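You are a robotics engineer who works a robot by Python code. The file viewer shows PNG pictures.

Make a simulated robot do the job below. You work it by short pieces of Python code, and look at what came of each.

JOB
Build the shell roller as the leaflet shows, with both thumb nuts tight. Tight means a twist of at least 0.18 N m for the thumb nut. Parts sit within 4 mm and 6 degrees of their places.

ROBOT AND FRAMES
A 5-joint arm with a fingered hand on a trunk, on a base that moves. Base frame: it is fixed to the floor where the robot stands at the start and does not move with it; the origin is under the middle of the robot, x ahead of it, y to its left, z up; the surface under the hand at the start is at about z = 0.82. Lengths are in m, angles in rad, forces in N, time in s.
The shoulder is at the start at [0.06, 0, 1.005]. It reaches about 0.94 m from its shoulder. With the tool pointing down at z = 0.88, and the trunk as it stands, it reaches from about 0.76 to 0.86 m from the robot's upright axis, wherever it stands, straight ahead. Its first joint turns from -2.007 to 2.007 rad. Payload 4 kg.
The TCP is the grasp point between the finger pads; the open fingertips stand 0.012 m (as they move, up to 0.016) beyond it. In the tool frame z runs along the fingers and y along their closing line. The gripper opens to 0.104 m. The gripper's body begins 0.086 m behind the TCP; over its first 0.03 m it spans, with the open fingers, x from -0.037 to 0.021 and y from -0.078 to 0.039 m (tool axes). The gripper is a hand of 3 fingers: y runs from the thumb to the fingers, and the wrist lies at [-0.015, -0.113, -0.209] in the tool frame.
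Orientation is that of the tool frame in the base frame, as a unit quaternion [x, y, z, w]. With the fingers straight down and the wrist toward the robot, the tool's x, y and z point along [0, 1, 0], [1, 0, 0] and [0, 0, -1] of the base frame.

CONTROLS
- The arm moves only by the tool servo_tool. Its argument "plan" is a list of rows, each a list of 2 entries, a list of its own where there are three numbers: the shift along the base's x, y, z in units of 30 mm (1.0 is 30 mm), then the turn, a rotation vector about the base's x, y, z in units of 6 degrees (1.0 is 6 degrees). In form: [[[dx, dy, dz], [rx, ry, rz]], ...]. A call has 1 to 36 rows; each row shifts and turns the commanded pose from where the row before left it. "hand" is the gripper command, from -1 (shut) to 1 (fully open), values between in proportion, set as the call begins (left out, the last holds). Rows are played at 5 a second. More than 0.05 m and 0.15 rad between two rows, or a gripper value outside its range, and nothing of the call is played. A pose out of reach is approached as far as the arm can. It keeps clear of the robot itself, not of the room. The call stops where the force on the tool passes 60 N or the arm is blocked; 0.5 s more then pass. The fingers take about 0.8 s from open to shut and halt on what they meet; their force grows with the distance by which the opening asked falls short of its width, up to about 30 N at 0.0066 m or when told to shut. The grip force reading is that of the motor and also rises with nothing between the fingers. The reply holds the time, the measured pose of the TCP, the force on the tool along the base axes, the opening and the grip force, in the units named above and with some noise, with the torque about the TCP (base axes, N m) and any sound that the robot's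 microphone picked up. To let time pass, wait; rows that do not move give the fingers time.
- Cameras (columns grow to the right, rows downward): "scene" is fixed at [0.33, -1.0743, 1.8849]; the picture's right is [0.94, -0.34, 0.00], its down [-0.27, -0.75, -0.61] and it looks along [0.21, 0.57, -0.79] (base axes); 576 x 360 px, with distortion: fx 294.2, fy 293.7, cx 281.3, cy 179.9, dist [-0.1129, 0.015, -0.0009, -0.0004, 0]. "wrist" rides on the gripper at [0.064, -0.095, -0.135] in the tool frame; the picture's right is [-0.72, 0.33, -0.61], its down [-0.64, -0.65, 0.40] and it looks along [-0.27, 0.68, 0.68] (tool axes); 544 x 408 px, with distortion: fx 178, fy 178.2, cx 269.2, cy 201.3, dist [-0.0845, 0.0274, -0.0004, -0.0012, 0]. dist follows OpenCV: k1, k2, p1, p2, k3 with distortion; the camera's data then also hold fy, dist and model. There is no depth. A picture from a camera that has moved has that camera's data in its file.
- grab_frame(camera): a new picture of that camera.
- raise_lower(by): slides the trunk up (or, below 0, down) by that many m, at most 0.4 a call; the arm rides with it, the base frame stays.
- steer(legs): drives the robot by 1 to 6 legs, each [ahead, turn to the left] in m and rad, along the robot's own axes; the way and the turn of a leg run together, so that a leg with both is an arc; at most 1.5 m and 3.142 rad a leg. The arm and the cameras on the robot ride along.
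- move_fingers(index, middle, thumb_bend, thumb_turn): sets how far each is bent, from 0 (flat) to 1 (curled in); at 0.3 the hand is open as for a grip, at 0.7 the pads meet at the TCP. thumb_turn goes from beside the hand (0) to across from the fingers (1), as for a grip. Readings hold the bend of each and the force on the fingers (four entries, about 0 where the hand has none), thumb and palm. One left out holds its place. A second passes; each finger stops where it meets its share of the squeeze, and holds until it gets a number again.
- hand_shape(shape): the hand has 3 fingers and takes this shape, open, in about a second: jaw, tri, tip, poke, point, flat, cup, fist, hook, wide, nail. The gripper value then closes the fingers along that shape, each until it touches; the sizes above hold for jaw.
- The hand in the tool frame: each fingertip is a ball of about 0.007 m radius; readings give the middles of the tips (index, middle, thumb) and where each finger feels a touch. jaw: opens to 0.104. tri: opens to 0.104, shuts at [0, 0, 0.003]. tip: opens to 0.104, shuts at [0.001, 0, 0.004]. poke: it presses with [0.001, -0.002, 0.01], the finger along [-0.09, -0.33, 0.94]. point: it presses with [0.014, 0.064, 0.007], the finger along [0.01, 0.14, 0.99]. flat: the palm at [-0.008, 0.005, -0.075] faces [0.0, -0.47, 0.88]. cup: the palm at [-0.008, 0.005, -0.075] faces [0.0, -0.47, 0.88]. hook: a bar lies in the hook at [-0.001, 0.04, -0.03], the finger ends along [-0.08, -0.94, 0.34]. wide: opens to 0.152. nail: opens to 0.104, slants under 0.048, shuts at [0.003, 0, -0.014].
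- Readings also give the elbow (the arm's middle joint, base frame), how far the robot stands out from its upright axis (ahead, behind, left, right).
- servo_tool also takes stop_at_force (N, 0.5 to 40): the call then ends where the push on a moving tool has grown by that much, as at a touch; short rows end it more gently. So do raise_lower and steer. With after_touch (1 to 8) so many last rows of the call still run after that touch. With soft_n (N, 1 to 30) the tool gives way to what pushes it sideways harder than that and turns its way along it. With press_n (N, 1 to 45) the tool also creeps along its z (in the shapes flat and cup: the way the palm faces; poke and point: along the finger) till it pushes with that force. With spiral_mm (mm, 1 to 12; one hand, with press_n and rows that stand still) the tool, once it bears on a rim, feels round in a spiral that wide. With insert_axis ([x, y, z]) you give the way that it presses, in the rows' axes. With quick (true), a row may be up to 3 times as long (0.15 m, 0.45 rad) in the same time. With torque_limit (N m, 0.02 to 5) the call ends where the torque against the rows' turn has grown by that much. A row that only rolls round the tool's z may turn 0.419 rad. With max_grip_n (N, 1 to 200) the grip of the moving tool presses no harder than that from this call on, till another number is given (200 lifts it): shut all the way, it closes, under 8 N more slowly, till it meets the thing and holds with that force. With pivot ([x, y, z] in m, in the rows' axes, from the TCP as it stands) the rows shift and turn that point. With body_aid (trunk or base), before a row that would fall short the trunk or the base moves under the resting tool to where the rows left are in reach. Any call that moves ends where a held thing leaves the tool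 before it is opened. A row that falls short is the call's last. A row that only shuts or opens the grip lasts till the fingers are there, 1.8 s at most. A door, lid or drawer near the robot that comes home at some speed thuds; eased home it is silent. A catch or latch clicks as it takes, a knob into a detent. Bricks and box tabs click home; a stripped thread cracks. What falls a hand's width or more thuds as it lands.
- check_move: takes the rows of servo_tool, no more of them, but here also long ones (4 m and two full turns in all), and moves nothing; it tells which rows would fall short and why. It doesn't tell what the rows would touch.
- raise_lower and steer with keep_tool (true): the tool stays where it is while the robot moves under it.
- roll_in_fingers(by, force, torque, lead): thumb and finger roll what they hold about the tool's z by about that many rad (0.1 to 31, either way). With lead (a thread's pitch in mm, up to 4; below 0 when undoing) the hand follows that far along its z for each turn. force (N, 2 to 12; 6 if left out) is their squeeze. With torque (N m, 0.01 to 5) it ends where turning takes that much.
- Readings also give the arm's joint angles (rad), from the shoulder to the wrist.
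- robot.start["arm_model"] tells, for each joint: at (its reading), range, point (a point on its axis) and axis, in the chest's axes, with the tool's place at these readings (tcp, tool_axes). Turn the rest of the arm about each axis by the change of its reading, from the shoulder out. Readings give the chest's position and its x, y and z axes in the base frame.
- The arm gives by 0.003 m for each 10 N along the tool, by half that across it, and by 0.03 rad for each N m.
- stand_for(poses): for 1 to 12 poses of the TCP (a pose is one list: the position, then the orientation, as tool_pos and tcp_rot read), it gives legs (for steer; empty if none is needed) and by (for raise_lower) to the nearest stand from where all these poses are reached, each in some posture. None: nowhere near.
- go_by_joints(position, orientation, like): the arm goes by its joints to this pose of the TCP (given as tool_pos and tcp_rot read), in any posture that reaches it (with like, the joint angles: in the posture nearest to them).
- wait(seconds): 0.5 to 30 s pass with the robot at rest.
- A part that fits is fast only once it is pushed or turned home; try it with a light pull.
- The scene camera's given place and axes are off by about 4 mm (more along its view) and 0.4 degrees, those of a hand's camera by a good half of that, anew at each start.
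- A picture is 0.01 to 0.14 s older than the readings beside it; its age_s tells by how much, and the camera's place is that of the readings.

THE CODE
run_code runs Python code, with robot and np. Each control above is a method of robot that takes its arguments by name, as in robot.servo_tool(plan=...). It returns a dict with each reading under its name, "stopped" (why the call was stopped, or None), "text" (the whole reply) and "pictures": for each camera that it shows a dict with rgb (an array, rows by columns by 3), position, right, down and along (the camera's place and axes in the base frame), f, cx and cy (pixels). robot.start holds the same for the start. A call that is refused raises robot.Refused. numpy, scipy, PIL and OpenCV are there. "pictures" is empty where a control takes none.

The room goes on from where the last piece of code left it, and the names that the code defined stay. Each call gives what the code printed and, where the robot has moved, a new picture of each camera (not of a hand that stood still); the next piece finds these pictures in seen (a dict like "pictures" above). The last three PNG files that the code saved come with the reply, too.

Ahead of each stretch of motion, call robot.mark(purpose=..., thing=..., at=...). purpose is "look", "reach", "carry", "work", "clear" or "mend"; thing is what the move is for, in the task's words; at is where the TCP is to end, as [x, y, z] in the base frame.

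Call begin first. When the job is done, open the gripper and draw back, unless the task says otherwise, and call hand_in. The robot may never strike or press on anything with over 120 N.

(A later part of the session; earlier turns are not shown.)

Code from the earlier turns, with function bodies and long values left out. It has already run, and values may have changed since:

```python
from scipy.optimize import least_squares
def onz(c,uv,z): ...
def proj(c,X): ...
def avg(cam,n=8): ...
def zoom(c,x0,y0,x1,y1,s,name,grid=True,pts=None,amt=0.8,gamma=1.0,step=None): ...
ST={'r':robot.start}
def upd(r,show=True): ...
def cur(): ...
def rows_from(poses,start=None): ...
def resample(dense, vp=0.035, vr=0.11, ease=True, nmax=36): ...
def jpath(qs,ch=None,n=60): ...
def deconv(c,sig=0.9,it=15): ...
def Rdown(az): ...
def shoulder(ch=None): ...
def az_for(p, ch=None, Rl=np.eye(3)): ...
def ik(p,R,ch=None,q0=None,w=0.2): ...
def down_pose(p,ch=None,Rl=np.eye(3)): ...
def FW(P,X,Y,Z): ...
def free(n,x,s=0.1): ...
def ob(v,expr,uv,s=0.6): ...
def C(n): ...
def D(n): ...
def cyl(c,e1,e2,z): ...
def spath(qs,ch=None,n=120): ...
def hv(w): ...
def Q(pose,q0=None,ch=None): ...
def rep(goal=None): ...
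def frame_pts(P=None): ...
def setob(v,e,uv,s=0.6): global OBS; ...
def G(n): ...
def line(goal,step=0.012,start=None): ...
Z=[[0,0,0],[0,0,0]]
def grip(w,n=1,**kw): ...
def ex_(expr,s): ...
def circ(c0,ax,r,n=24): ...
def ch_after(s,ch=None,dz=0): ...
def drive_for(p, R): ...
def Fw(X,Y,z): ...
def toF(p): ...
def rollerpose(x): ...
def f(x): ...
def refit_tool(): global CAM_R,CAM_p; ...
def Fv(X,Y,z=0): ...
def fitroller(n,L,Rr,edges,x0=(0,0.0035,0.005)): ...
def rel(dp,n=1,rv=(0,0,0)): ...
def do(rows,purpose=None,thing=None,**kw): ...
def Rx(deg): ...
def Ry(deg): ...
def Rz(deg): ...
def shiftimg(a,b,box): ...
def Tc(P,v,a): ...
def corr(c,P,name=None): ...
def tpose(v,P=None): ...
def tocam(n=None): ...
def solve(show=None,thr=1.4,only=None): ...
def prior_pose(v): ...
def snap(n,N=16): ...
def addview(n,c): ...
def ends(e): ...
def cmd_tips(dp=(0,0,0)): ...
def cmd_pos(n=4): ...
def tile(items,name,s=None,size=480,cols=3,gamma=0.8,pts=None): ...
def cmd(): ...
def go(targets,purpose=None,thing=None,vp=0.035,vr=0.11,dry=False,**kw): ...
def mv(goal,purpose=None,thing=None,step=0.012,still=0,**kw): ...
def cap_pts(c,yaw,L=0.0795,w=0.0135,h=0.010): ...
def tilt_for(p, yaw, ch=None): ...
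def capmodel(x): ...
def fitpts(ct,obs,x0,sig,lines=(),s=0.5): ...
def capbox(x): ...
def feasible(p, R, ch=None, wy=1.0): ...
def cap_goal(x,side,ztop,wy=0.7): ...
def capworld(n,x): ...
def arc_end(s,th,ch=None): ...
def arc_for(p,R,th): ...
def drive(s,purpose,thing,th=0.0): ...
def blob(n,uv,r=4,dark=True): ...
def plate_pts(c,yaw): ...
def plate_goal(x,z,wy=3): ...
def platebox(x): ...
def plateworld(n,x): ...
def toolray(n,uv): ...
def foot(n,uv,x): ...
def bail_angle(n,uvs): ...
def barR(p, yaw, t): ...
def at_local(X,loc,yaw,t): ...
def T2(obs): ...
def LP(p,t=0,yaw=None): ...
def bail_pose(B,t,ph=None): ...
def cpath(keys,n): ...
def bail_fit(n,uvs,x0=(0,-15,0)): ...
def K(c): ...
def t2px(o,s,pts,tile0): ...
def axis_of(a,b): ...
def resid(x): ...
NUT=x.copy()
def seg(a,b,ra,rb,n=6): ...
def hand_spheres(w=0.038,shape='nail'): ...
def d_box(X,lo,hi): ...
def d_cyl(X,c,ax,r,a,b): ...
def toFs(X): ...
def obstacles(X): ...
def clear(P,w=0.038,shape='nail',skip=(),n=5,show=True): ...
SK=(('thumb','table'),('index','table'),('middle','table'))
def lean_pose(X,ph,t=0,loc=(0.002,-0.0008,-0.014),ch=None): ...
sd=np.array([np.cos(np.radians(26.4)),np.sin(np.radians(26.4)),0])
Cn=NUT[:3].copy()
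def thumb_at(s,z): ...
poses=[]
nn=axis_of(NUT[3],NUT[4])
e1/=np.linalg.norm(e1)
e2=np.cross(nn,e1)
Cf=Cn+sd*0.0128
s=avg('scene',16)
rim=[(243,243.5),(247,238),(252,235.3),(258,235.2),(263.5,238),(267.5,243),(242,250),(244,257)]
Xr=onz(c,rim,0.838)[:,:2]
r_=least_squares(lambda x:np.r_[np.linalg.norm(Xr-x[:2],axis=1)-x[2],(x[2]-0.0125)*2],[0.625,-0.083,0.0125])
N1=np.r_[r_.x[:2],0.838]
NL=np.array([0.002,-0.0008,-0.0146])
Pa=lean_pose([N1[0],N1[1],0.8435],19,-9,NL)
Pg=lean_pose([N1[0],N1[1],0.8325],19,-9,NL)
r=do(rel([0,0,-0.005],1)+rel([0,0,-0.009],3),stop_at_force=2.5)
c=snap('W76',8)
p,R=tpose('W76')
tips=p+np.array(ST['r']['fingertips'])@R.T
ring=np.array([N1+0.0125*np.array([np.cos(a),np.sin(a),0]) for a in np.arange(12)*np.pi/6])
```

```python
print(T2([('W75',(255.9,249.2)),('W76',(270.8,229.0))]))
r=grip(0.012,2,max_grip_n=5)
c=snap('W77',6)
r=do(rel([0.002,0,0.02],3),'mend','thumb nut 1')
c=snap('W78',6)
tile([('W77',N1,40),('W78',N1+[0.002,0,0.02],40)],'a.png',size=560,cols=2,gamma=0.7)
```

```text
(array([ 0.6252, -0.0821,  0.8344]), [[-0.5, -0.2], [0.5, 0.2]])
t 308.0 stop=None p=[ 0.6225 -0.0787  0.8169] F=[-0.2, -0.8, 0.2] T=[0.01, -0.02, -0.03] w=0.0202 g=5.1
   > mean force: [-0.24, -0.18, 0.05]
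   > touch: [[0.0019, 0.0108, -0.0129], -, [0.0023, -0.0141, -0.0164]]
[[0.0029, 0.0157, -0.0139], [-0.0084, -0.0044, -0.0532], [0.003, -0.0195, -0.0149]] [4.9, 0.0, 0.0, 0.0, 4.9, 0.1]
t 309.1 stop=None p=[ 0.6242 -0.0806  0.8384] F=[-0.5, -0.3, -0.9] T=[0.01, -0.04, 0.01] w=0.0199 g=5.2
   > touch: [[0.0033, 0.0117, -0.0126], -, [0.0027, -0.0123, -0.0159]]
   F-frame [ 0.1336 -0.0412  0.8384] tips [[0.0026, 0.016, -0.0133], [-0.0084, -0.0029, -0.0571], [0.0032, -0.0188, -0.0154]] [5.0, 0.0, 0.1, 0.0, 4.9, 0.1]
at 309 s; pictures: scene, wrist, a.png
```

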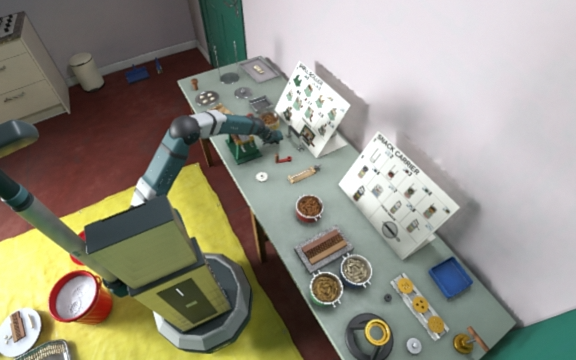

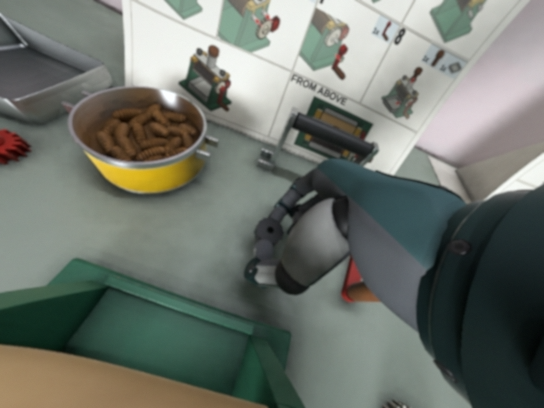

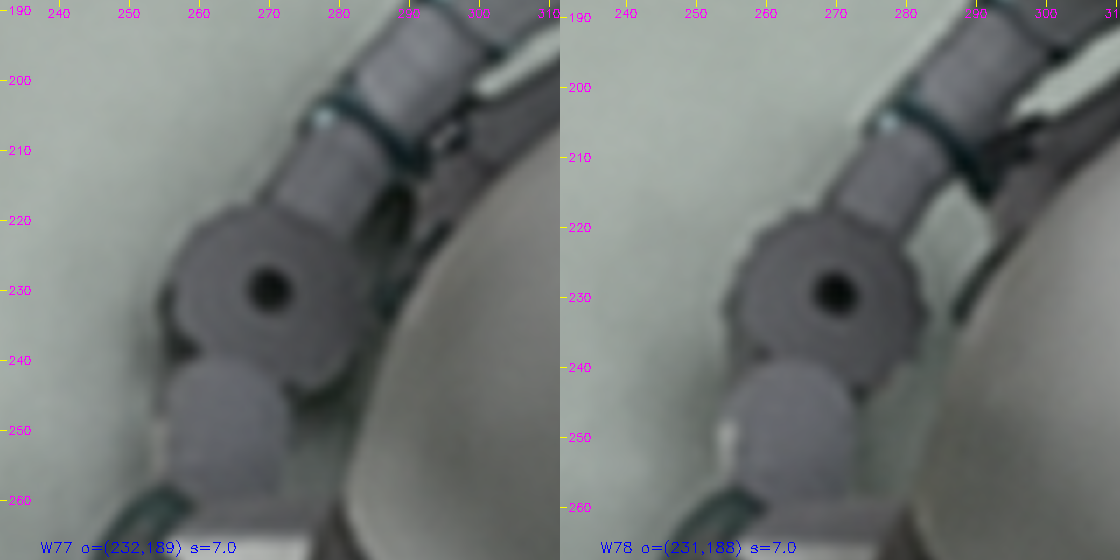

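```python
p,R=cur(); tp=np.array(ST['r']['fingertips']); NL2=(tp[0]+tp[2])/2; X0=p+R@NL2
KK=cpath([[*X0,0],[0.633,-0.10,0.895,0],[0.648,-0.17,0.918,0],[0.655,-0.235,0.885,0],[0.656,-0.248,0.841,0]],14)
poses=[lean_pose(k[:3],19,-9,NL2) for k in KK]
for P in poses: print(P[0].round(3),end=' '); clear(P,w=0.02,n=3)
clear(lean_pose([0.656,-0.248,0.8315],19,-9,NL2),skip=SK)
```

```text
[ 0.625 -0.082  0.844] [(26.0, 'index', 'table'), (27.8, 'roll', 'wall'), (31.3, 'thumb', 'table')]
[ 0.626 -0.084  0.852] [(33.1, 'roll', 'wall'), (33.8, 'index', 'table'), (38.4, 'cam', 'tube')]
[ 0.628 -0.088  0.863] [(40.5, 'roll', 'wall'), (41.9, 'index', 'bailbar'), (42.5, 'thumb', 'wall')]
[ 0.631 -0.096  0.878] [(41.3, 'index', 'bailbar'), (44.6, 'thumb', 'wall'), (48.4, 'thumb', 'roller')]
[ 0.636 -0.111  0.892] [(44.4, 'index', 'bailbar'), (45.4, 'index', 'bailR'), (48.8, 'thumb', 'wall')]
[ 0.642 -0.136  0.902] [(40.0, 'index', 'bailR'), (46.0, 'middle', 'crankh'), (48.5, 'thumb', 'crankh')]
[ 0.647 -0.167  0.904] [(31.6, 'thumb', 'crankh'), (40.8, 'middle', 'crankh'), (45.2, 'index', 'crankh')]
[ 0.651 -0.197  0.897] [(22.0, 'thumb', 'crankh'), (42.7, 'middle', 'crankh'), (43.2, 'index', 'crankh')]
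[ 0.654 -0.221  0.884] [(17.4, 'thumb', 'crankh'), (50.3, 'index', 'crankh'), (50.3, 'middle', 'crankh')]
[ 0.655 -0.235  0.868] [(21.9, 'thumb', 'crankh'), (44.4, 'index', 'crankhub'), (46.4, 'middle', 'spoon')]
[ 0.655 -0.241  0.852] [(27.6, 'thumb', 'crankh'), (30.4, 'middle', 'spoon'), (34.2, 'index', 'table')]
[ 0.655 -0.244  0.84 ] [(20.0, 'middle', 'spoon'), (22.3, 'index', 'table'), (24.6, 'index', 'spoon')]
[ 0.656 -0.245  0.832] [(14.0, 'middle', 'spoon'), (14.2, 'index', 'table'), (18.3, 'index', 'spoon')]
[ 0.656 -0.246  0.826] [(8.5, 'index', 'table'), (10.1, 'middle', 'spoon'), (13.8, 'thumb', 'table')]
[(6.4, 'middle', 'spoon'), (8.1, 'index', 'spoon'), (10.8, 'palm', 'spoon'), (28.9, 'thumb', 'crankh'), (42.2, 'palm', 'table')]
at 309 s; pictures: none, as the robot has not moved
```

```python
KK=cpath([[*X0,0],[0.633,-0.10,0.895,0],[0.650,-0.165,0.918,0],[0.658,-0.229,0.885,0],[0.659,-0.240,0.841,0]],14)
poses=[lean_pose(k[:3],19,-9,NL2) for k in KK]
print(min(clear(P,w=0.02,show=False,skip=SK)[0] for P in poses))
robot.mark(purpose='mend',thing='thumb nut 1',at=list(map(float,poses[-1][0]-[0,0,0.009])))
r=do(rows_from(poses,cmd()))
r=do(rel([0,0,-0.013],4),stop_at_force=2.5)
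c=snap('W79',6)
p,R=cur(); print(p+R@NL2)
zoom(c,200,180,320,300,8,'b.png',amt=0.6,gamma=0.7)
```

```text
(15.1, 'thumb', 'crankh')
t 312.2 stop=None p=[ 0.6576 -0.2388  0.8247] F=[-0.9, -0.3, 0.0] T=[0.0, 0.04, 0.0] w=0.0199 g=5.1
   > touch: [[0.0023, 0.0122, -0.0122], -, [0.0025, -0.0126, -0.0164]]
   F-frame [ 0.149  -0.2021  0.8247] tips [[0.0026, 0.016, -0.0133], [-0.0084, -0.0029, -0.0571], [0.0032, -0.0188, -0.0154]] [5.1, 0.0, 0.0, 0.0, 5.0, 0.0]
t 313.7 stop=stopped in row 4: the force on the tool changed by as much as was asked; the commanded pose now lies on the row's line, as far along as the tool got p=[ 0.6576 -0.2389  0.8178] F=[0.3, 0.2, 0.2] T=[0.0, -0.01, 0.03] w=0.0198 g=5.2
   > touch: [[0.0027, 0.0116, -0.0125], -, [0.0029, -0.0128, -0.0158]]
   > stopped in row 4: the force on the tool changed by as much as was asked; the commanded pose now lies on the row's line, as far along as the tool got
   F-frame [ 0.149  -0.2022  0.8178] tips [[0.0026, 0.016, -0.0133], [-0.0084, -0.0029, -0.0571], [0.0032, -0.0188, -0.0154]] [5.1, 0.0, 0.0, 0.1, 5.3, 0.0]
[ 0.658  -0.2409  0.8324]
at 314 s; pictures: scene, wrist, b.png
```

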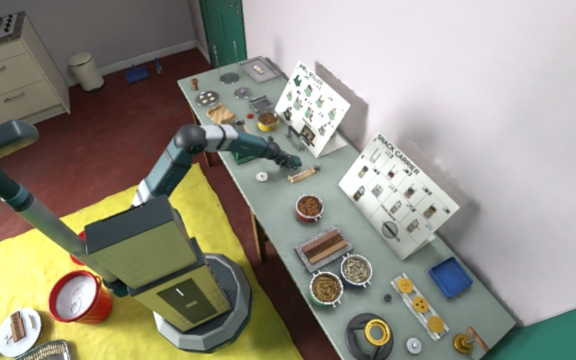

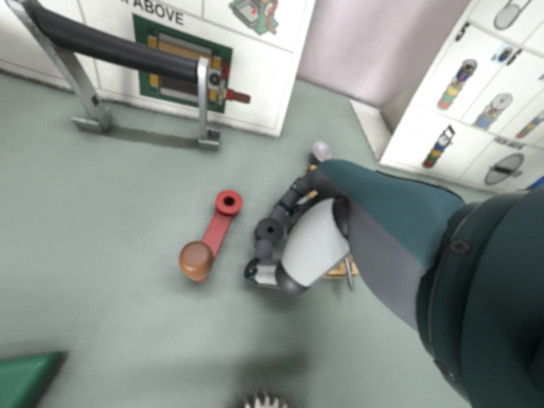

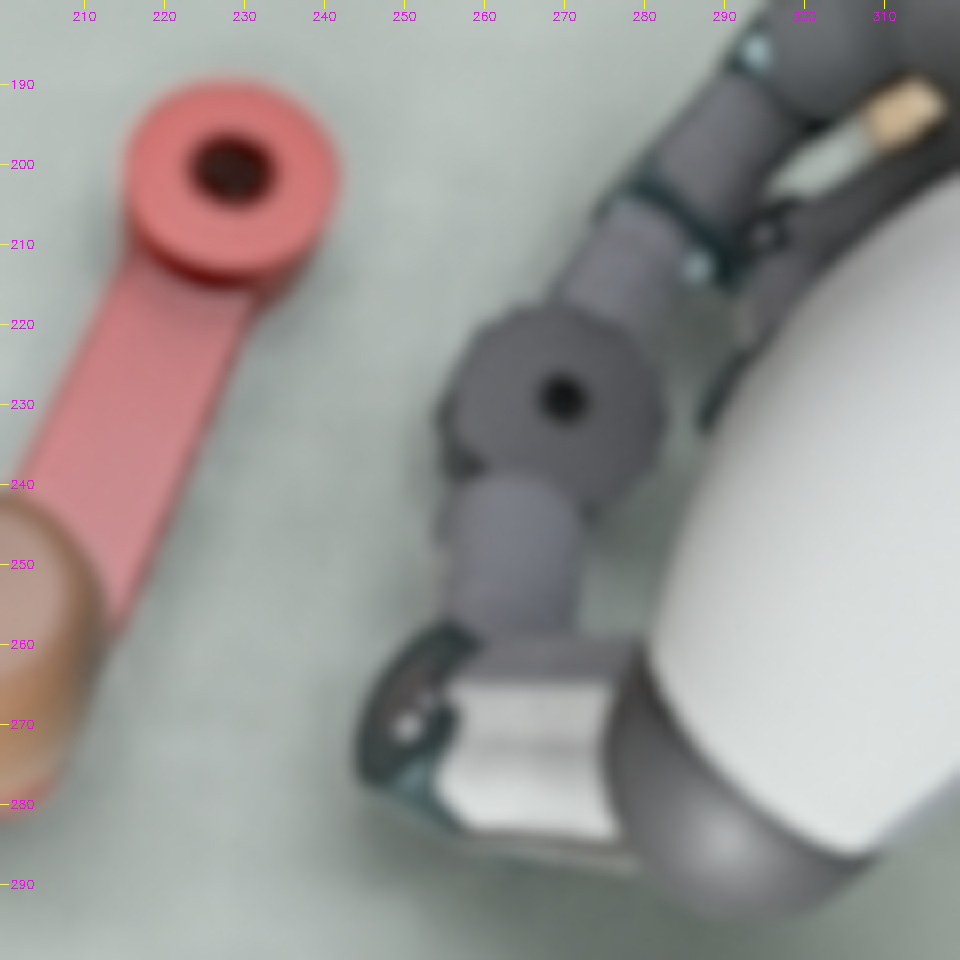

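```python
p,R=cur(); Xn=p+R@NL2
r=grip(0.036,1)
c=snap('W80',8)
Xn=onz(C('W80'),(270.3,229.3),0.836)[0]; print(Xn)
poses=[lean_pose([Xn[0],Xn[1],0.8345-0.001*k/6],19*(1-k/6),-9*(1-k/6),NL) for k in range(1,7)]
print(min(clear(P,w=0.036,show=False,skip=SK)[0] for P in poses))
r=do(rows_from(poses,cmd())+[Z],'reach','thumb nut 1')
c=snap('W81',8)
tile([('W80',Xn,30),('W81',Xn,30)],'a.png',size=600,cols=2,gamma=0.7)
```

```text
t 314.9 stop=None p=[ 0.6576 -0.2388  0.8178] F=[-0.4, -0.2, 0.1] T=[0.0, -0.02, 0.0] w=0.0366 g=0.1
   > mean force: [0.09, -0.15, 0.07]
[[0.0016, 0.0255, -0.0141], [-0.0075, -0.0042, -0.0477], [0.0018, -0.0258, -0.0152]] [0.1, 0.1, 0.0, 0.0, 0.0, 0.0]
[ 0.6592 -0.2412  0.836 ]
(17.5, 'middle', 'spoon')
t 316.7 stop=None p=[ 0.6618 -0.243   0.8195] F=[0.2, -0.6, 0.4] T=[0.0, 0.03, -0.01] w=0.0366 g=0.0
   F-frame [ 0.1527 -0.2068  0.8195] tips [[0.0016, 0.0255, -0.0141], [-0.0075, -0.0042, -0.0477], [0.0018, -0.0258, -0.0152]] [0.0, 0.1, 0.0, 0.0, 0.0, 0.1]
at 317 s; pictures: scene, wrist, a.png
```

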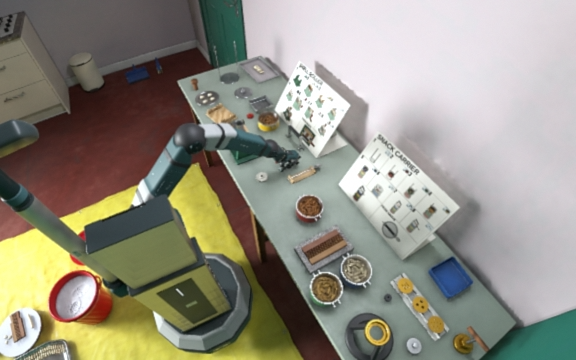

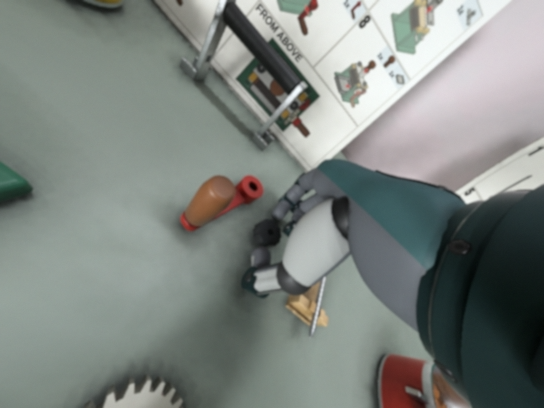

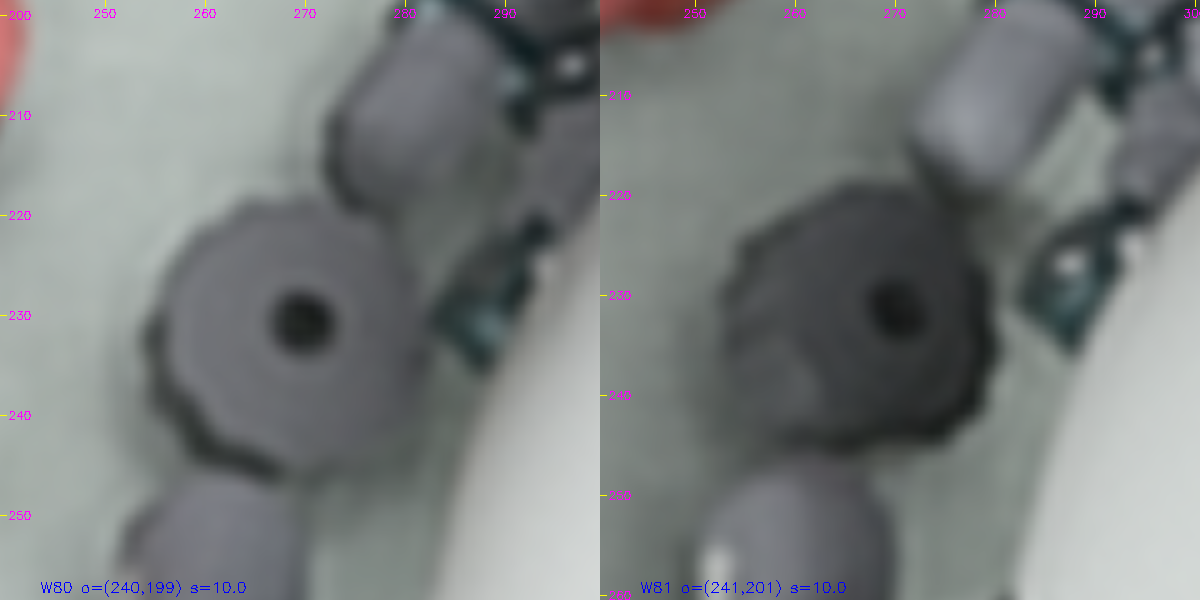

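```python
Xt,res=T2([('W80',(269.7,230.7)),('W81',(270.0,231.7))]); print(Xt,res)
p,R=tpose('W81'); print('in tool',R.T@(Xt-p), p)
p,R=tpose('W80'); print('in tool',R.T@(Xt-p), p)
# overlay a cylinder model
def ringpts(Cc,r,n=12): return np.array([np.array(Cc)+r*np.array([np.cos(a),np.sin(a),0]) for a in np.arange(n)*2*np.pi/n])
pts=np.r_[ringpts(Xt,0.0125),ringpts(Xt-[0,0,0.0108],0.0125)]
tile([('W80',Xt,24),('W81',Xt,24)],'a.png',size=600,cols=2,gamma=0.55,pts=pts)
```

```text
[ 0.6572 -0.2406  0.8372] [[0.1, 0.0], [-0.1, -0.1]]
in tool [ 0.0039 -0.0035 -0.0181] [ 0.6616 -0.2434  0.8191]
in tool [ 0.0045 -0.0031 -0.0184] [ 0.6578 -0.239   0.8181]
at 317 s; pictures: a.png
```

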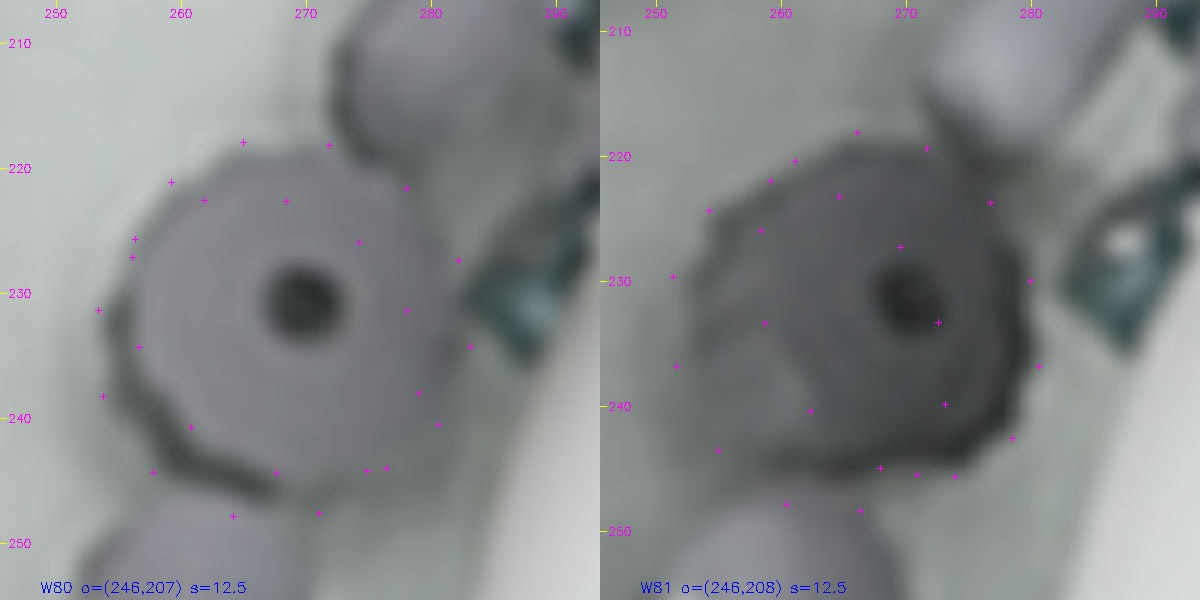

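```python
p,R=cur()
r=do(rel(R@np.array([0.001,-0.002,0.001]),1),hand=hv(0.012),max_grip_n=6)
r=grip(0.012,1)
c=snap('W82',8)
p,R=tpose('W82'); print(R.T@(Xt-p))
tile([('W82',Xt,24)],'a.png',size=600,cols=1,gamma=0.55,pts=pts)
SR=Fw(0,-0.0608,0.9613); SL=Fw(0,0.0608,0.9613); print(SR,SL)
```

```text
t 317.4 stop=None p=[ 0.6586 -0.2435  0.8175] F=[0.1, 0.9, 0.1] T=[-0.01, 0.0, -0.04] w=0.0259 g=5.9
   > touch: [[0.0018, 0.0139, -0.014], -, [0.0021, -0.0125, -0.0143]]
   F-frame [ 0.1494 -0.2069  0.8175] tips [[0.0017, 0.0203, -0.0146], [-0.0077, -0.0029, -0.0481], [0.0022, -0.0186, -0.0147]] [0.5, 0.1, 0.0, 0.1, 0.5, 0.0]
t 318.1 stop=None p=[ 0.6586 -0.2435  0.8174] F=[1.1, -0.1, -0.2] T=[-0.01, 0.01, 0.01] w=0.0217 g=5.6
   > mean force: [0.13, 0.01, 0.36]
   > touch: [[0.0017, 0.0134, -0.0124], -, [0.0034, -0.0123, -0.0151]]
[[0.0017, 0.0183, -0.0134], [-0.0081, -0.0029, -0.0547], [0.0021, -0.0182, -0.0146]] [4.4, 0.0, 0.0, 0.0, 4.3, 0.1]
[ 0.0028 -0.0002 -0.0197]
[ 0.4936 -0.1152  0.9613] [0.4799 0.0056 0.9613]
at 318 s; pictures: scene, wrist, a.png
```

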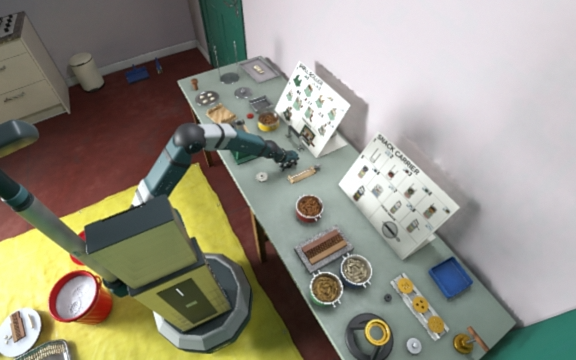

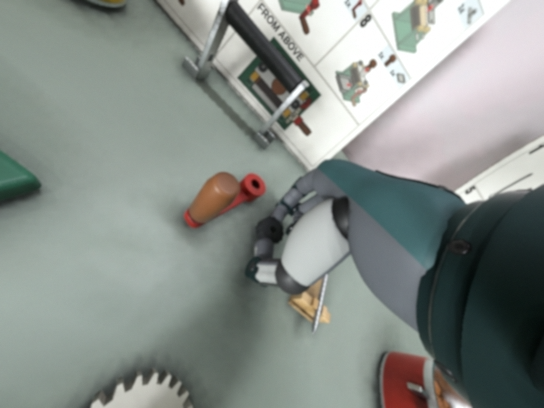

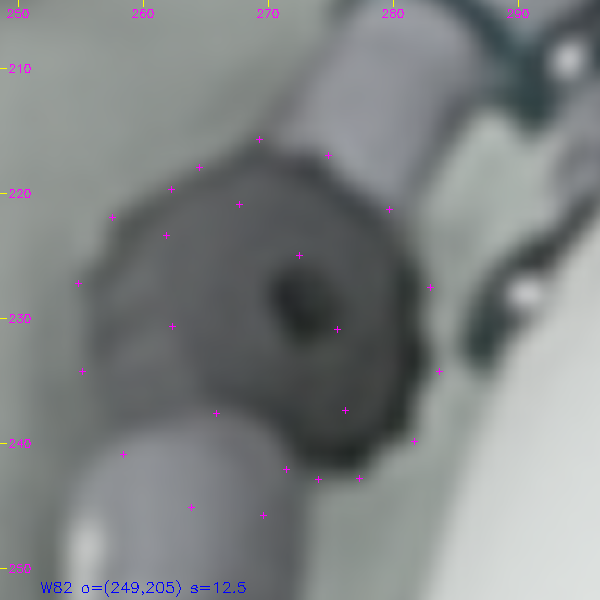

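```python
NUTL=np.array([0.0028,0.0,-0.004])   # middle of the nut's underside in the tool frame
p,R=cur(); X0=p+R@NUTL
KK=cpath([[*X0,0],[0.652,-0.238,0.89,0],[0.58,-0.185,0.985,0],[0.505,-0.124,0.998,0],[*(SR+[0,0,0.011]),0]],17)
poses=[lean_pose(k[:3],0,0,NUTL) for k in KK]
print(sorted(clear(P,w=0.022,show=False,skip=SK)[0] for P in poses)[:3])
robot.mark(purpose='carry',thing='thumb nut',at=list(map(float,lean_pose(SR-[0,0,0.003],0,0,NUTL)[0])))
r=do(rows_from(poses,cmd())+[Z]*2)
c=snap('W83',16)
p,R=tpose('W83'); print('nut bottom',p+R@NUTL,'stud',SR)
Xt=p+R@np.array([0.0028,0,-0.0195])
pts=np.r_[[SR,SR-[0,0,0.008],SR-[0,0,0.0158]],[Xt]]
zoom(D('W83'),215,195,305,285,10,'a.png',amt=0,gamma=0.7,pts=proj(C('W83'),pts))
s=avg('scene',24); addview('S8',s)
zoom(s,225,110,270,155,20,'b.png',amt=1.0,gamma=0.8,pts=proj(C('S8'),pts))
```

```text
[(18.8, 'index', 'stud'), (20.2, 'index', 'crankhub'), (22.0, 'index', 'crankhub')]
t 322.0 stop=None p=[ 0.4939 -0.1177  0.9694] F=[0.1, 0.0, -0.8] T=[-0.04, 0.01, -0.02] w=0.0209 g=5.5
   > mean force: [0.11, 0.01, -0.2]
   > touch: [[0.0014, 0.012, -0.0129], -, [0.0018, -0.0119, -0.0152]]
   F-frame [-0.     -0.0633  0.9694] tips [[0.0017, 0.0183, -0.0134], [-0.0079, -0.0016, -0.0581], [0.0021, -0.0182, -0.0146]] [4.4, 0.0, 0.0, 0.0, 4.4, 0.1]
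nut bottom [ 0.4922 -0.1152  0.9733] stud [ 0.4936 -0.1152  0.9613]
at 322 s; pictures: scene, wrist, a.png, b.png
```

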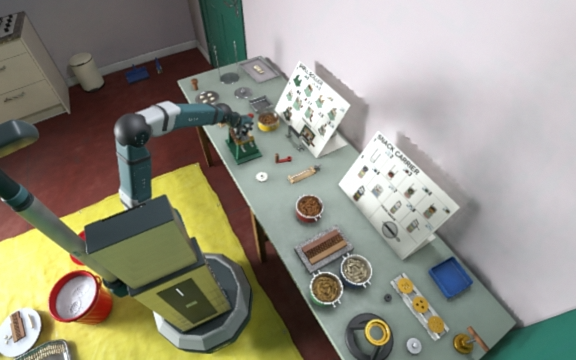

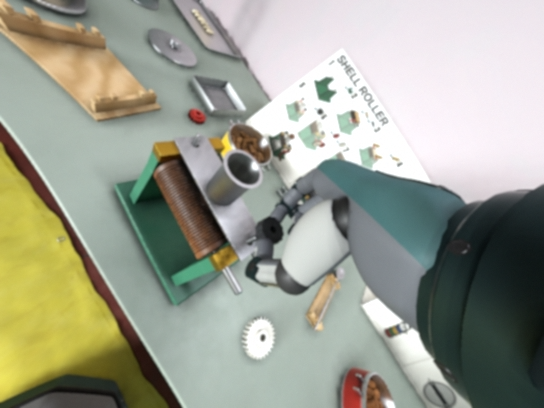

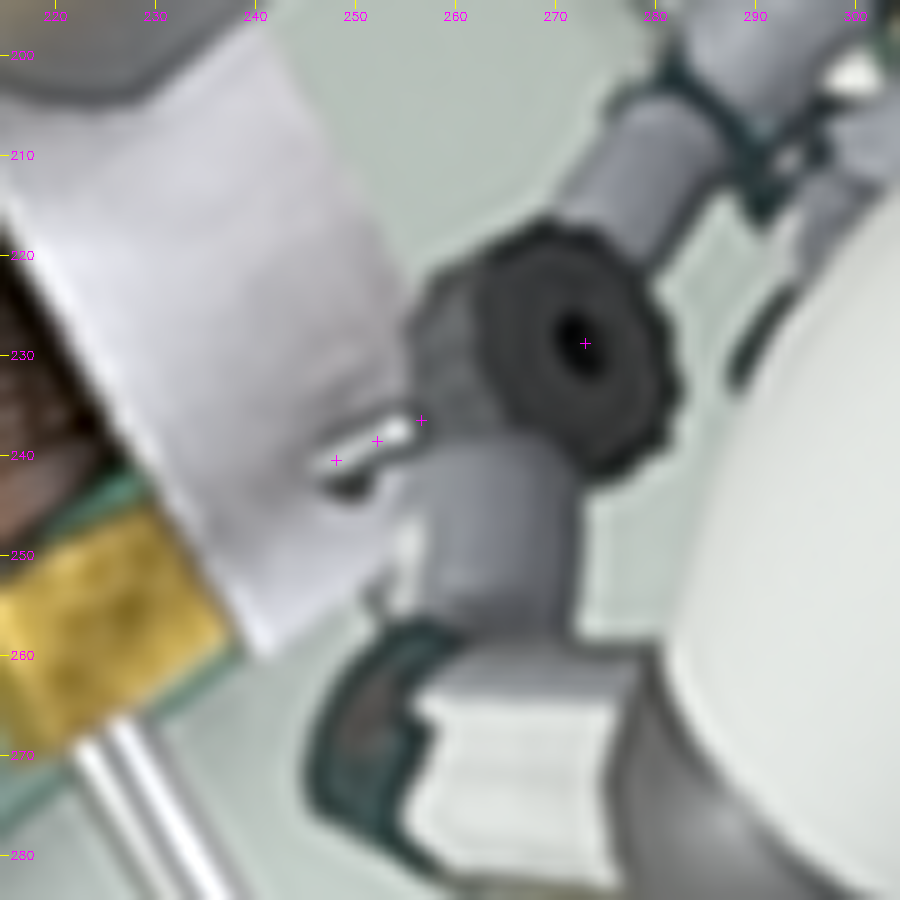

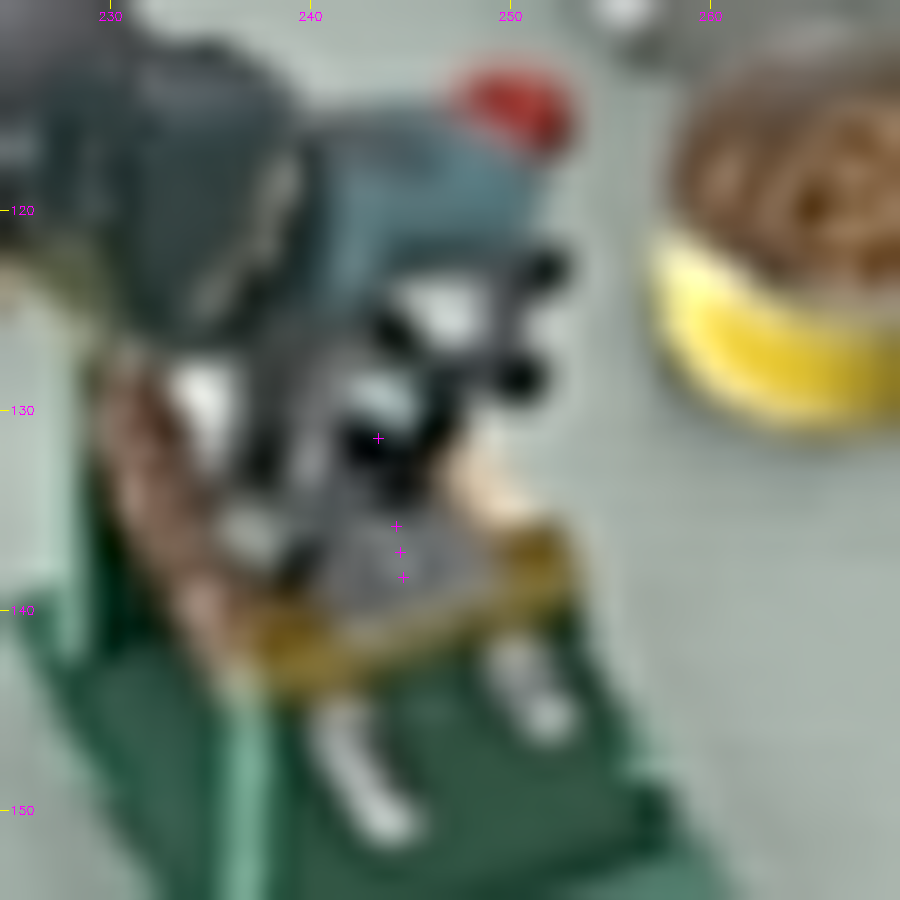

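```python
r=do(rel([0.001,0,-0.007],2)+rel([0,0,-0.012],5),stop_at_force=3)
c=snap('W84',12)
p,R=tpose('W84'); print('nut bottom',p+R@NUTL,'stud',SR)
Xt=p+R@np.array([0.0028,0,-0.0195])
pts=np.r_[[SR,SR-[0,0,0.008],SR-[0,0,0.0158]],[Xt]]
zoom(D('W84'),215,195,305,285,10,'a.png',amt=0,gamma=0.7,pts=proj(C('W84'),pts))
```

```text
t 323.7 stop=stopped in row 6: the force on the tool changed by as much as was asked; the commanded pose now lies on the row's line, as far along as the tool got p=[ 0.4965 -0.1173  0.9575] F=[-0.7, -0.1, 2.1] T=[0.0, 0.0, -0.04] w=0.0205 g=5.9
   > touch: [[0.0024, 0.0124, -0.0134], -, [0.0018, -0.0118, -0.0147]]
   > stopped in row 6: the force on the tool changed by as much as was asked; the commanded pose now lies on the row's line, as far along as the tool got
   F-frame [ 0.0026 -0.0632  0.9575] tips [[0.0023, 0.0169, -0.014], [-0.0079, -0.0016, -0.0581], [0.0021, -0.0182, -0.0146]] [5.0, 0.0, 0.1, 0.1, 5.3, 0.0]
nut bottom [ 0.4946 -0.115   0.9621] stud [ 0.4936 -0.1152  0.9613]
at 324 s; pictures: scene, wrist, a.png
```

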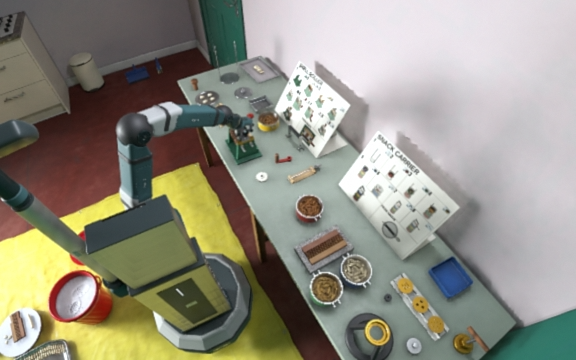

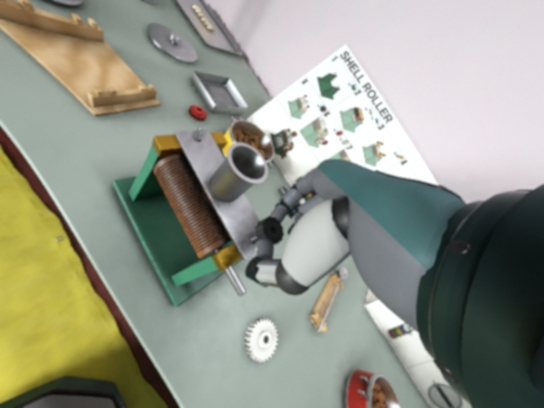

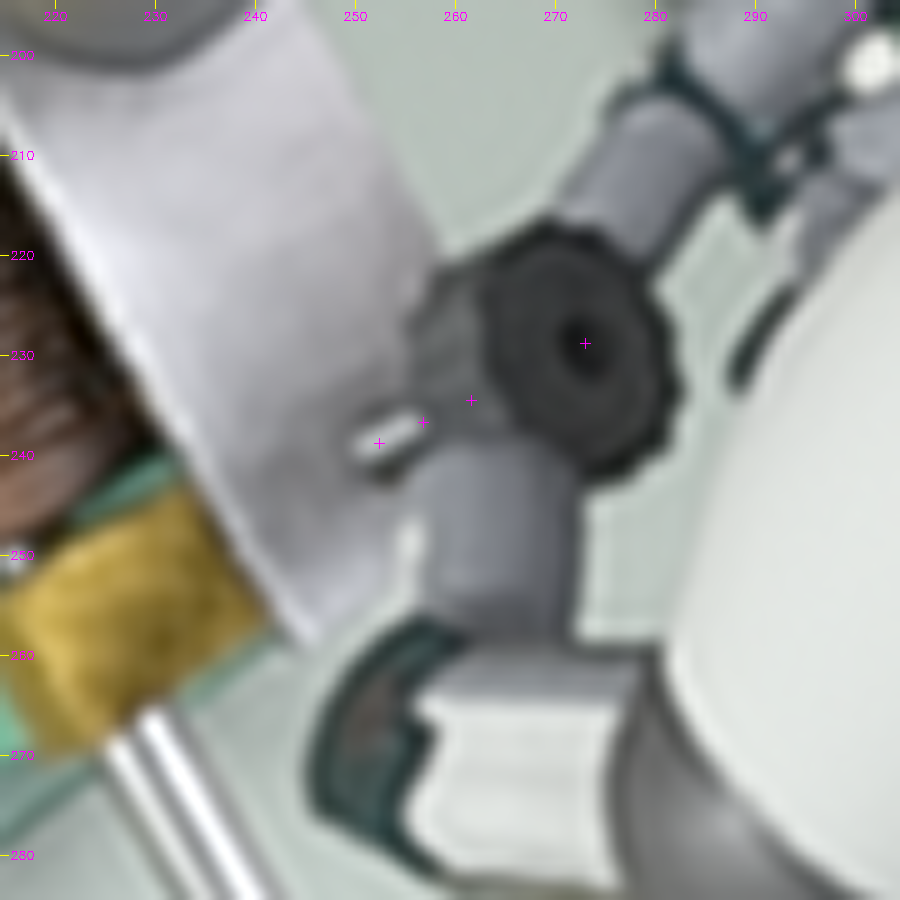

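```python
r=do(rel([-0.0016,0,0],3)+[Z]*3,'work','thumb nut',press_n=3)
c=snap('W85',12)
p,R=tpose('W85'); print('nut bottom',p+R@NUTL,'stud',SR,'cmd',cmd_pos())
Xt=p+R@np.array([0.0028,0,-0.0195])
pts=np.r_[[SR,SR-[0,0,0.008],SR-[0,0,0.0158]],[Xt]]
zoom(D('W85'),215,195,305,285,10,'a.png',amt=0,gamma=0.7,pts=proj(C('W85'),pts))
```

```text
t 325.3 stop=None p=[ 0.4946 -0.1181  0.9529] F=[0.2, -0.1, 0.3] T=[-0.01, 0.01, -0.03] w=0.0199 g=6.5
   > mean force: [0.04, 0.1, -0.2]
   > touch: [[0.0026, 0.0119, -0.0133], -, [0.0013, -0.013, -0.0148]]
   F-frame [ 0.0006 -0.0638  0.9529] tips [[0.0028, 0.0167, -0.0138], [-0.0079, -0.0016, -0.0581], [0.0021, -0.0182, -0.0146]] [5.5, 0.1, 0.1, 0.0, 4.9, 0.1]
nut bottom [ 0.4929 -0.1158  0.9568] stud [ 0.4936 -0.1152  0.9613] cmd [ 0.4939 -0.1178  0.9523]
at 325 s; pictures: scene, wrist, a.png
```

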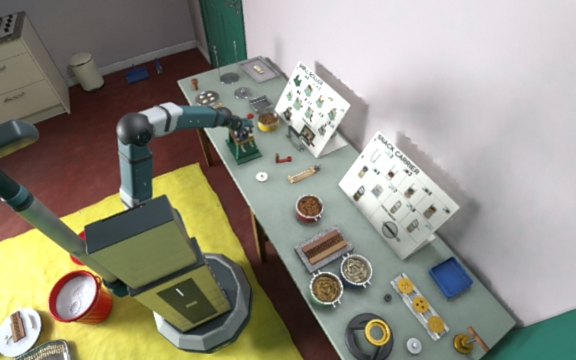

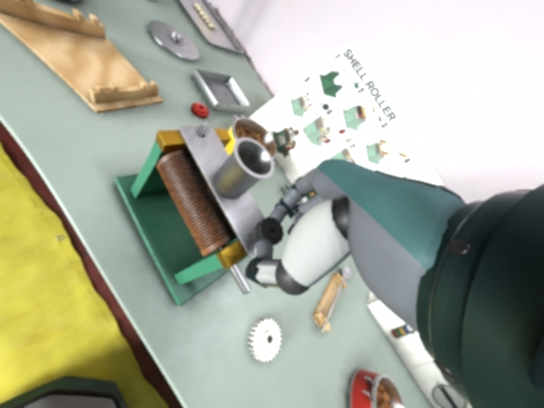

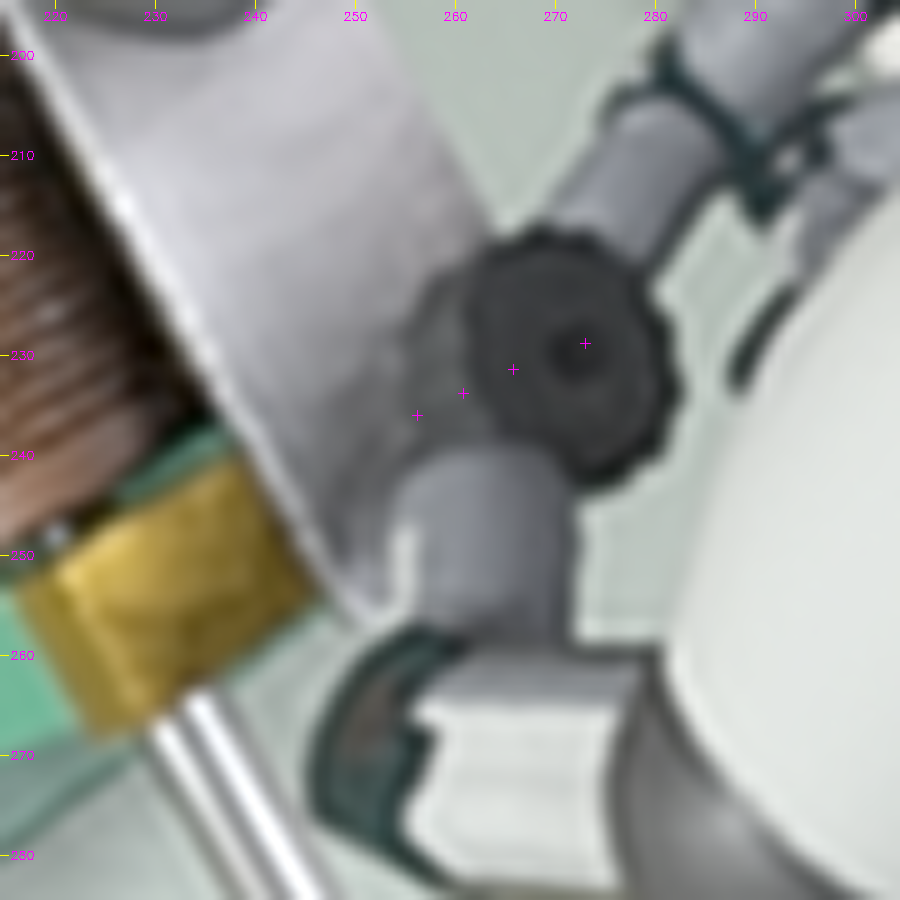

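```python
r=do(rel([0,0,-0.010],5),stop_at_force=3)
p,R=cur(); print('nut bottom',p+R@NUTL,'cmd',cmd_pos())
c=snap('W86',8)
zoom(D('W86'),215,195,305,285,10,'a.png',amt=0,gamma=0.7)
```

```text
t 326.3 stop=stopped in row 3: the force on the tool changed by as much as was asked; the commanded pose now lies on the row's line, as far along as the tool got p=[ 0.4945 -0.118   0.9498] F=[0.2, -0.1, -0.5] T=[-0.02, -0.04, 0.01] w=0.0200 g=6.3
   > touch: [[0.002, 0.0132, -0.013], -, [0.0019, -0.0117, -0.0152]]
   > stopped in row 3: the force on the tool changed by as much as was asked; the commanded pose now lies on the row's line, as far along as the tool got
   F-frame [ 0.0005 -0.0637  0.9498] tips [[0.003, 0.0178, -0.0138], [-0.0079, -0.0016, -0.0581], [0.0027, -0.0174, -0.0143]] [5.1, 0.0, 0.1, 0.0, 5.0, 0.1]
nut bottom [ 0.493  -0.1156  0.9538] cmd [ 0.4934 -0.1184  0.951 ]
at 326 s; pictures: scene, wrist, a.png
```

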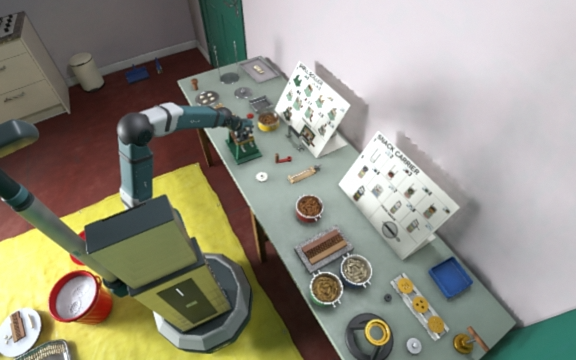

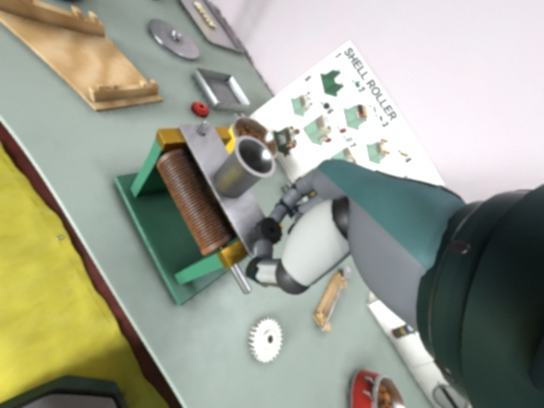

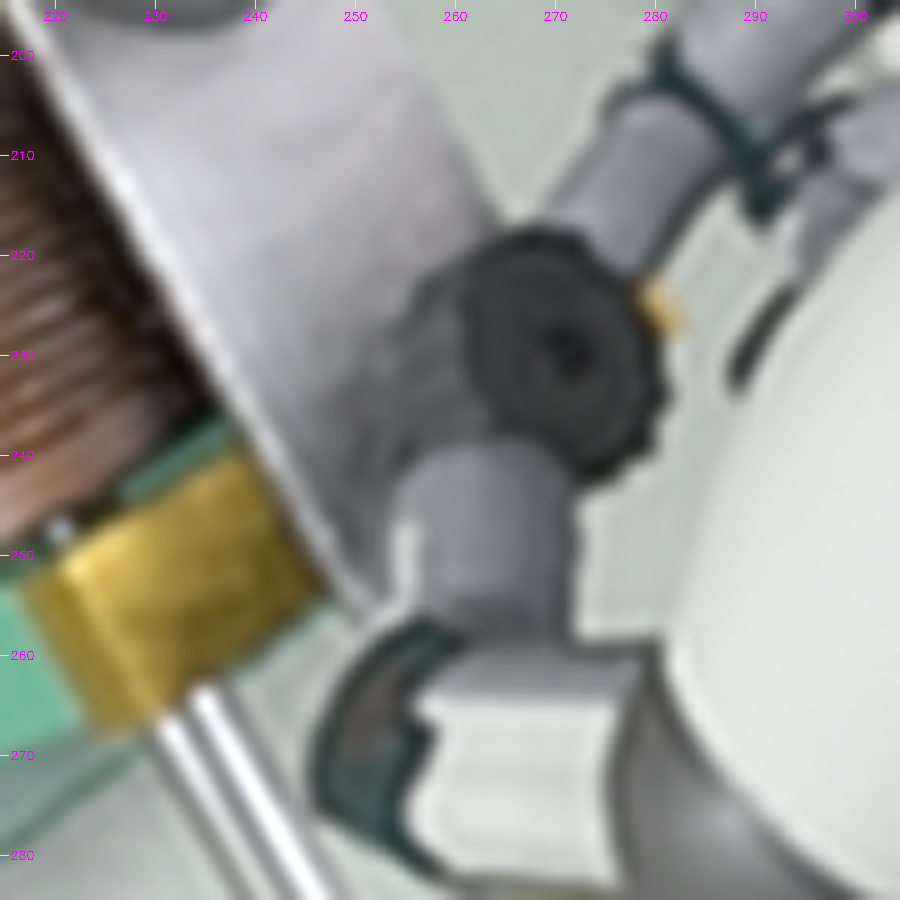

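```python
robot.mark(purpose='work',thing='thumb nut',at=list(map(float,cur()[0]-[0,0,0.008])))
r=upd(robot.roll_in_fingers(by=3.14,force=6,torque=0.22,lead=2.0),False); print(r['text'])
c=snap('W87',12)
zoom(D('W87'),215,195,305,285,10,'a.png',amt=0,gamma=0.7)
```

```text
t: 339.1
tool_pos: [0.4942, -0.118, 0.951]
tcp_rot: [0.48, 0.877, 0.0, 0.0]
wrist_force: [-0.5, 0.4, -0.2]
torque: [0.03, -0.03, 0.01]
gripper_width: 0.0264
gripper_force: 0.2
shape: nail
bend: [0.71, 0.95, 0.5, 1.0]
finger forces: [0.1, 0.1, 0.1, 0.0, 0.1, 0.0]
fingertips: [[0.0083, 0.0218, -0.0137], [-0.0084, -0.0027, -0.0508], [-0.0041, -0.0199, -0.0151]]
joint angles: [1.14, 0.237, 0.0, 1.932, 0.0, 0.326, 0.003]
elbow: [0.1447, -0.3599, 1.3284]
trunk travel left (down, up): [-0.518, 0.472]
robot x, y, heading: [0.0518, -0.4856, 1.711]
stands out: [0.346, 0.286, 0.326, 0.543]
chest position: [0.0522, -0.484, 1.0066]
chest axes: [[-0.1382, 0.9904, 0.0], [-0.9904, -0.1382, 0.0], [0.0, 0.0, 1.0]]
fingers rolled: 3.107
strokes: 6
at 339 s; pictures: scene, wrist, a.png
```

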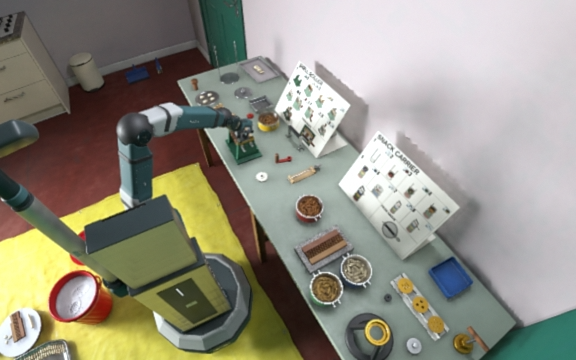

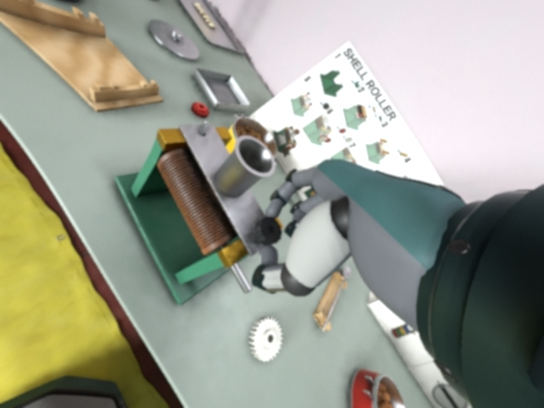

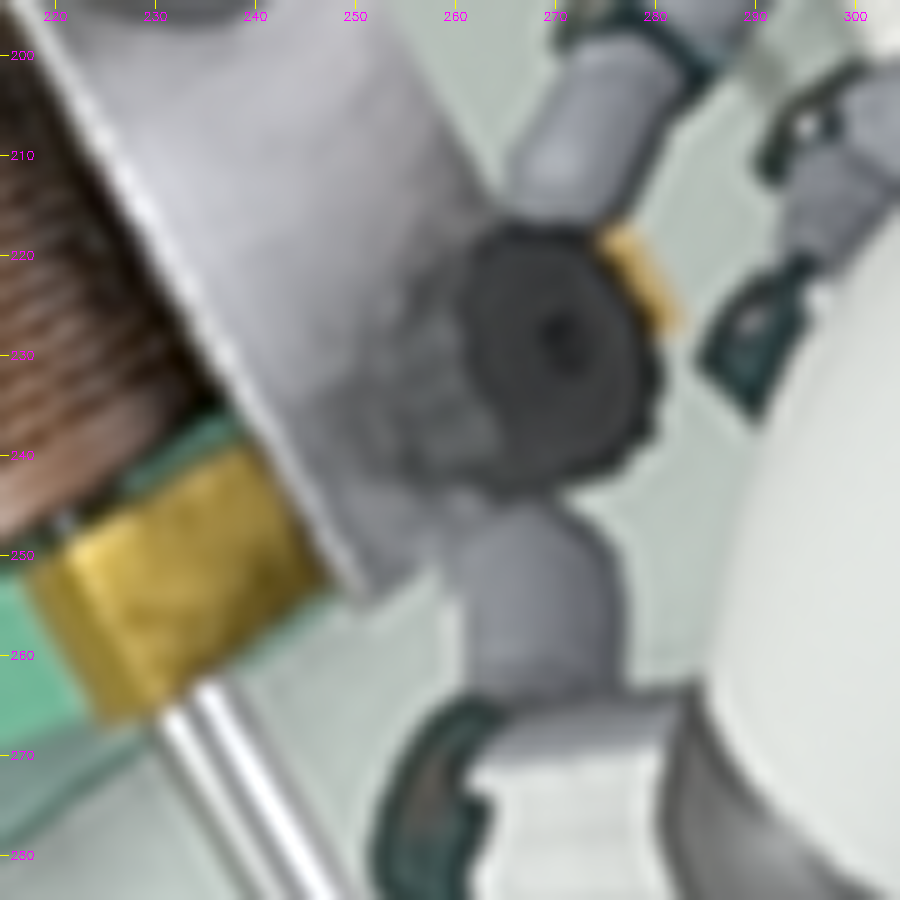

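```python
r=upd(robot.roll_in_fingers(by=9.4,force=6,torque=0.22,lead=2.2),False); print(r['text'])
c=snap('W88',12)
def nut_z(n,uv,S):
    c=C(n); zs=np.arange(0.95,0.98,0.0001); P_=proj(c,np.c_[np.full(len(zs),S[0]),np.full(len(zs),S[1]),zs]); d=np.linalg.norm(P_-uv,axis=1); return zs[d.argmin()].round(4),d.min().round(2)
zoom(D('W88'),215,195,305,285,10,'a.png',amt=0,gamma=0.7)
```

```text
t: 375.1
tool_pos: [0.4938, -0.1177, 0.9475]
tcp_rot: [0.48, 0.877, 0.0, 0.0]
wrist_force: [-0.8, 0.2, -0.4]
mean force: [1.6, 1.35, -0.02]
torque: [0.03, -0.01, 0.02]
gripper_width: 0.0271
gripper_force: 0.1
shape: nail
bend: [0.7, 0.95, 0.5, 1.0]
finger forces: [0.1, 0.0, 0.0, 0.1, 0.0, 0.1]
fingertips: [[0.0093, 0.0213, -0.0139], [-0.0084, -0.0027, -0.0508], [-0.0051, -0.0201, -0.0151]]
joint angles: [1.138, 0.243, 0.0, 1.936, 0.0, 0.318, 0.003]
elbow: [0.1437, -0.3612, 1.3241]
trunk travel left (down, up): [-0.518, 0.472]
robot x, y, heading: [0.0518, -0.4856, 1.711]
stands out: [0.349, 0.286, 0.326, 0.543]
chest position: [0.0522, -0.484, 1.0066]
chest axes: [[-0.1383, 0.9904, 0.0], [-0.9904, -0.1383, 0.0], [0.0, 0.0, 1.0]]
fingers rolled: 9.425
strokes: 17
at 375 s; pictures: scene, wrist, a.png
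```

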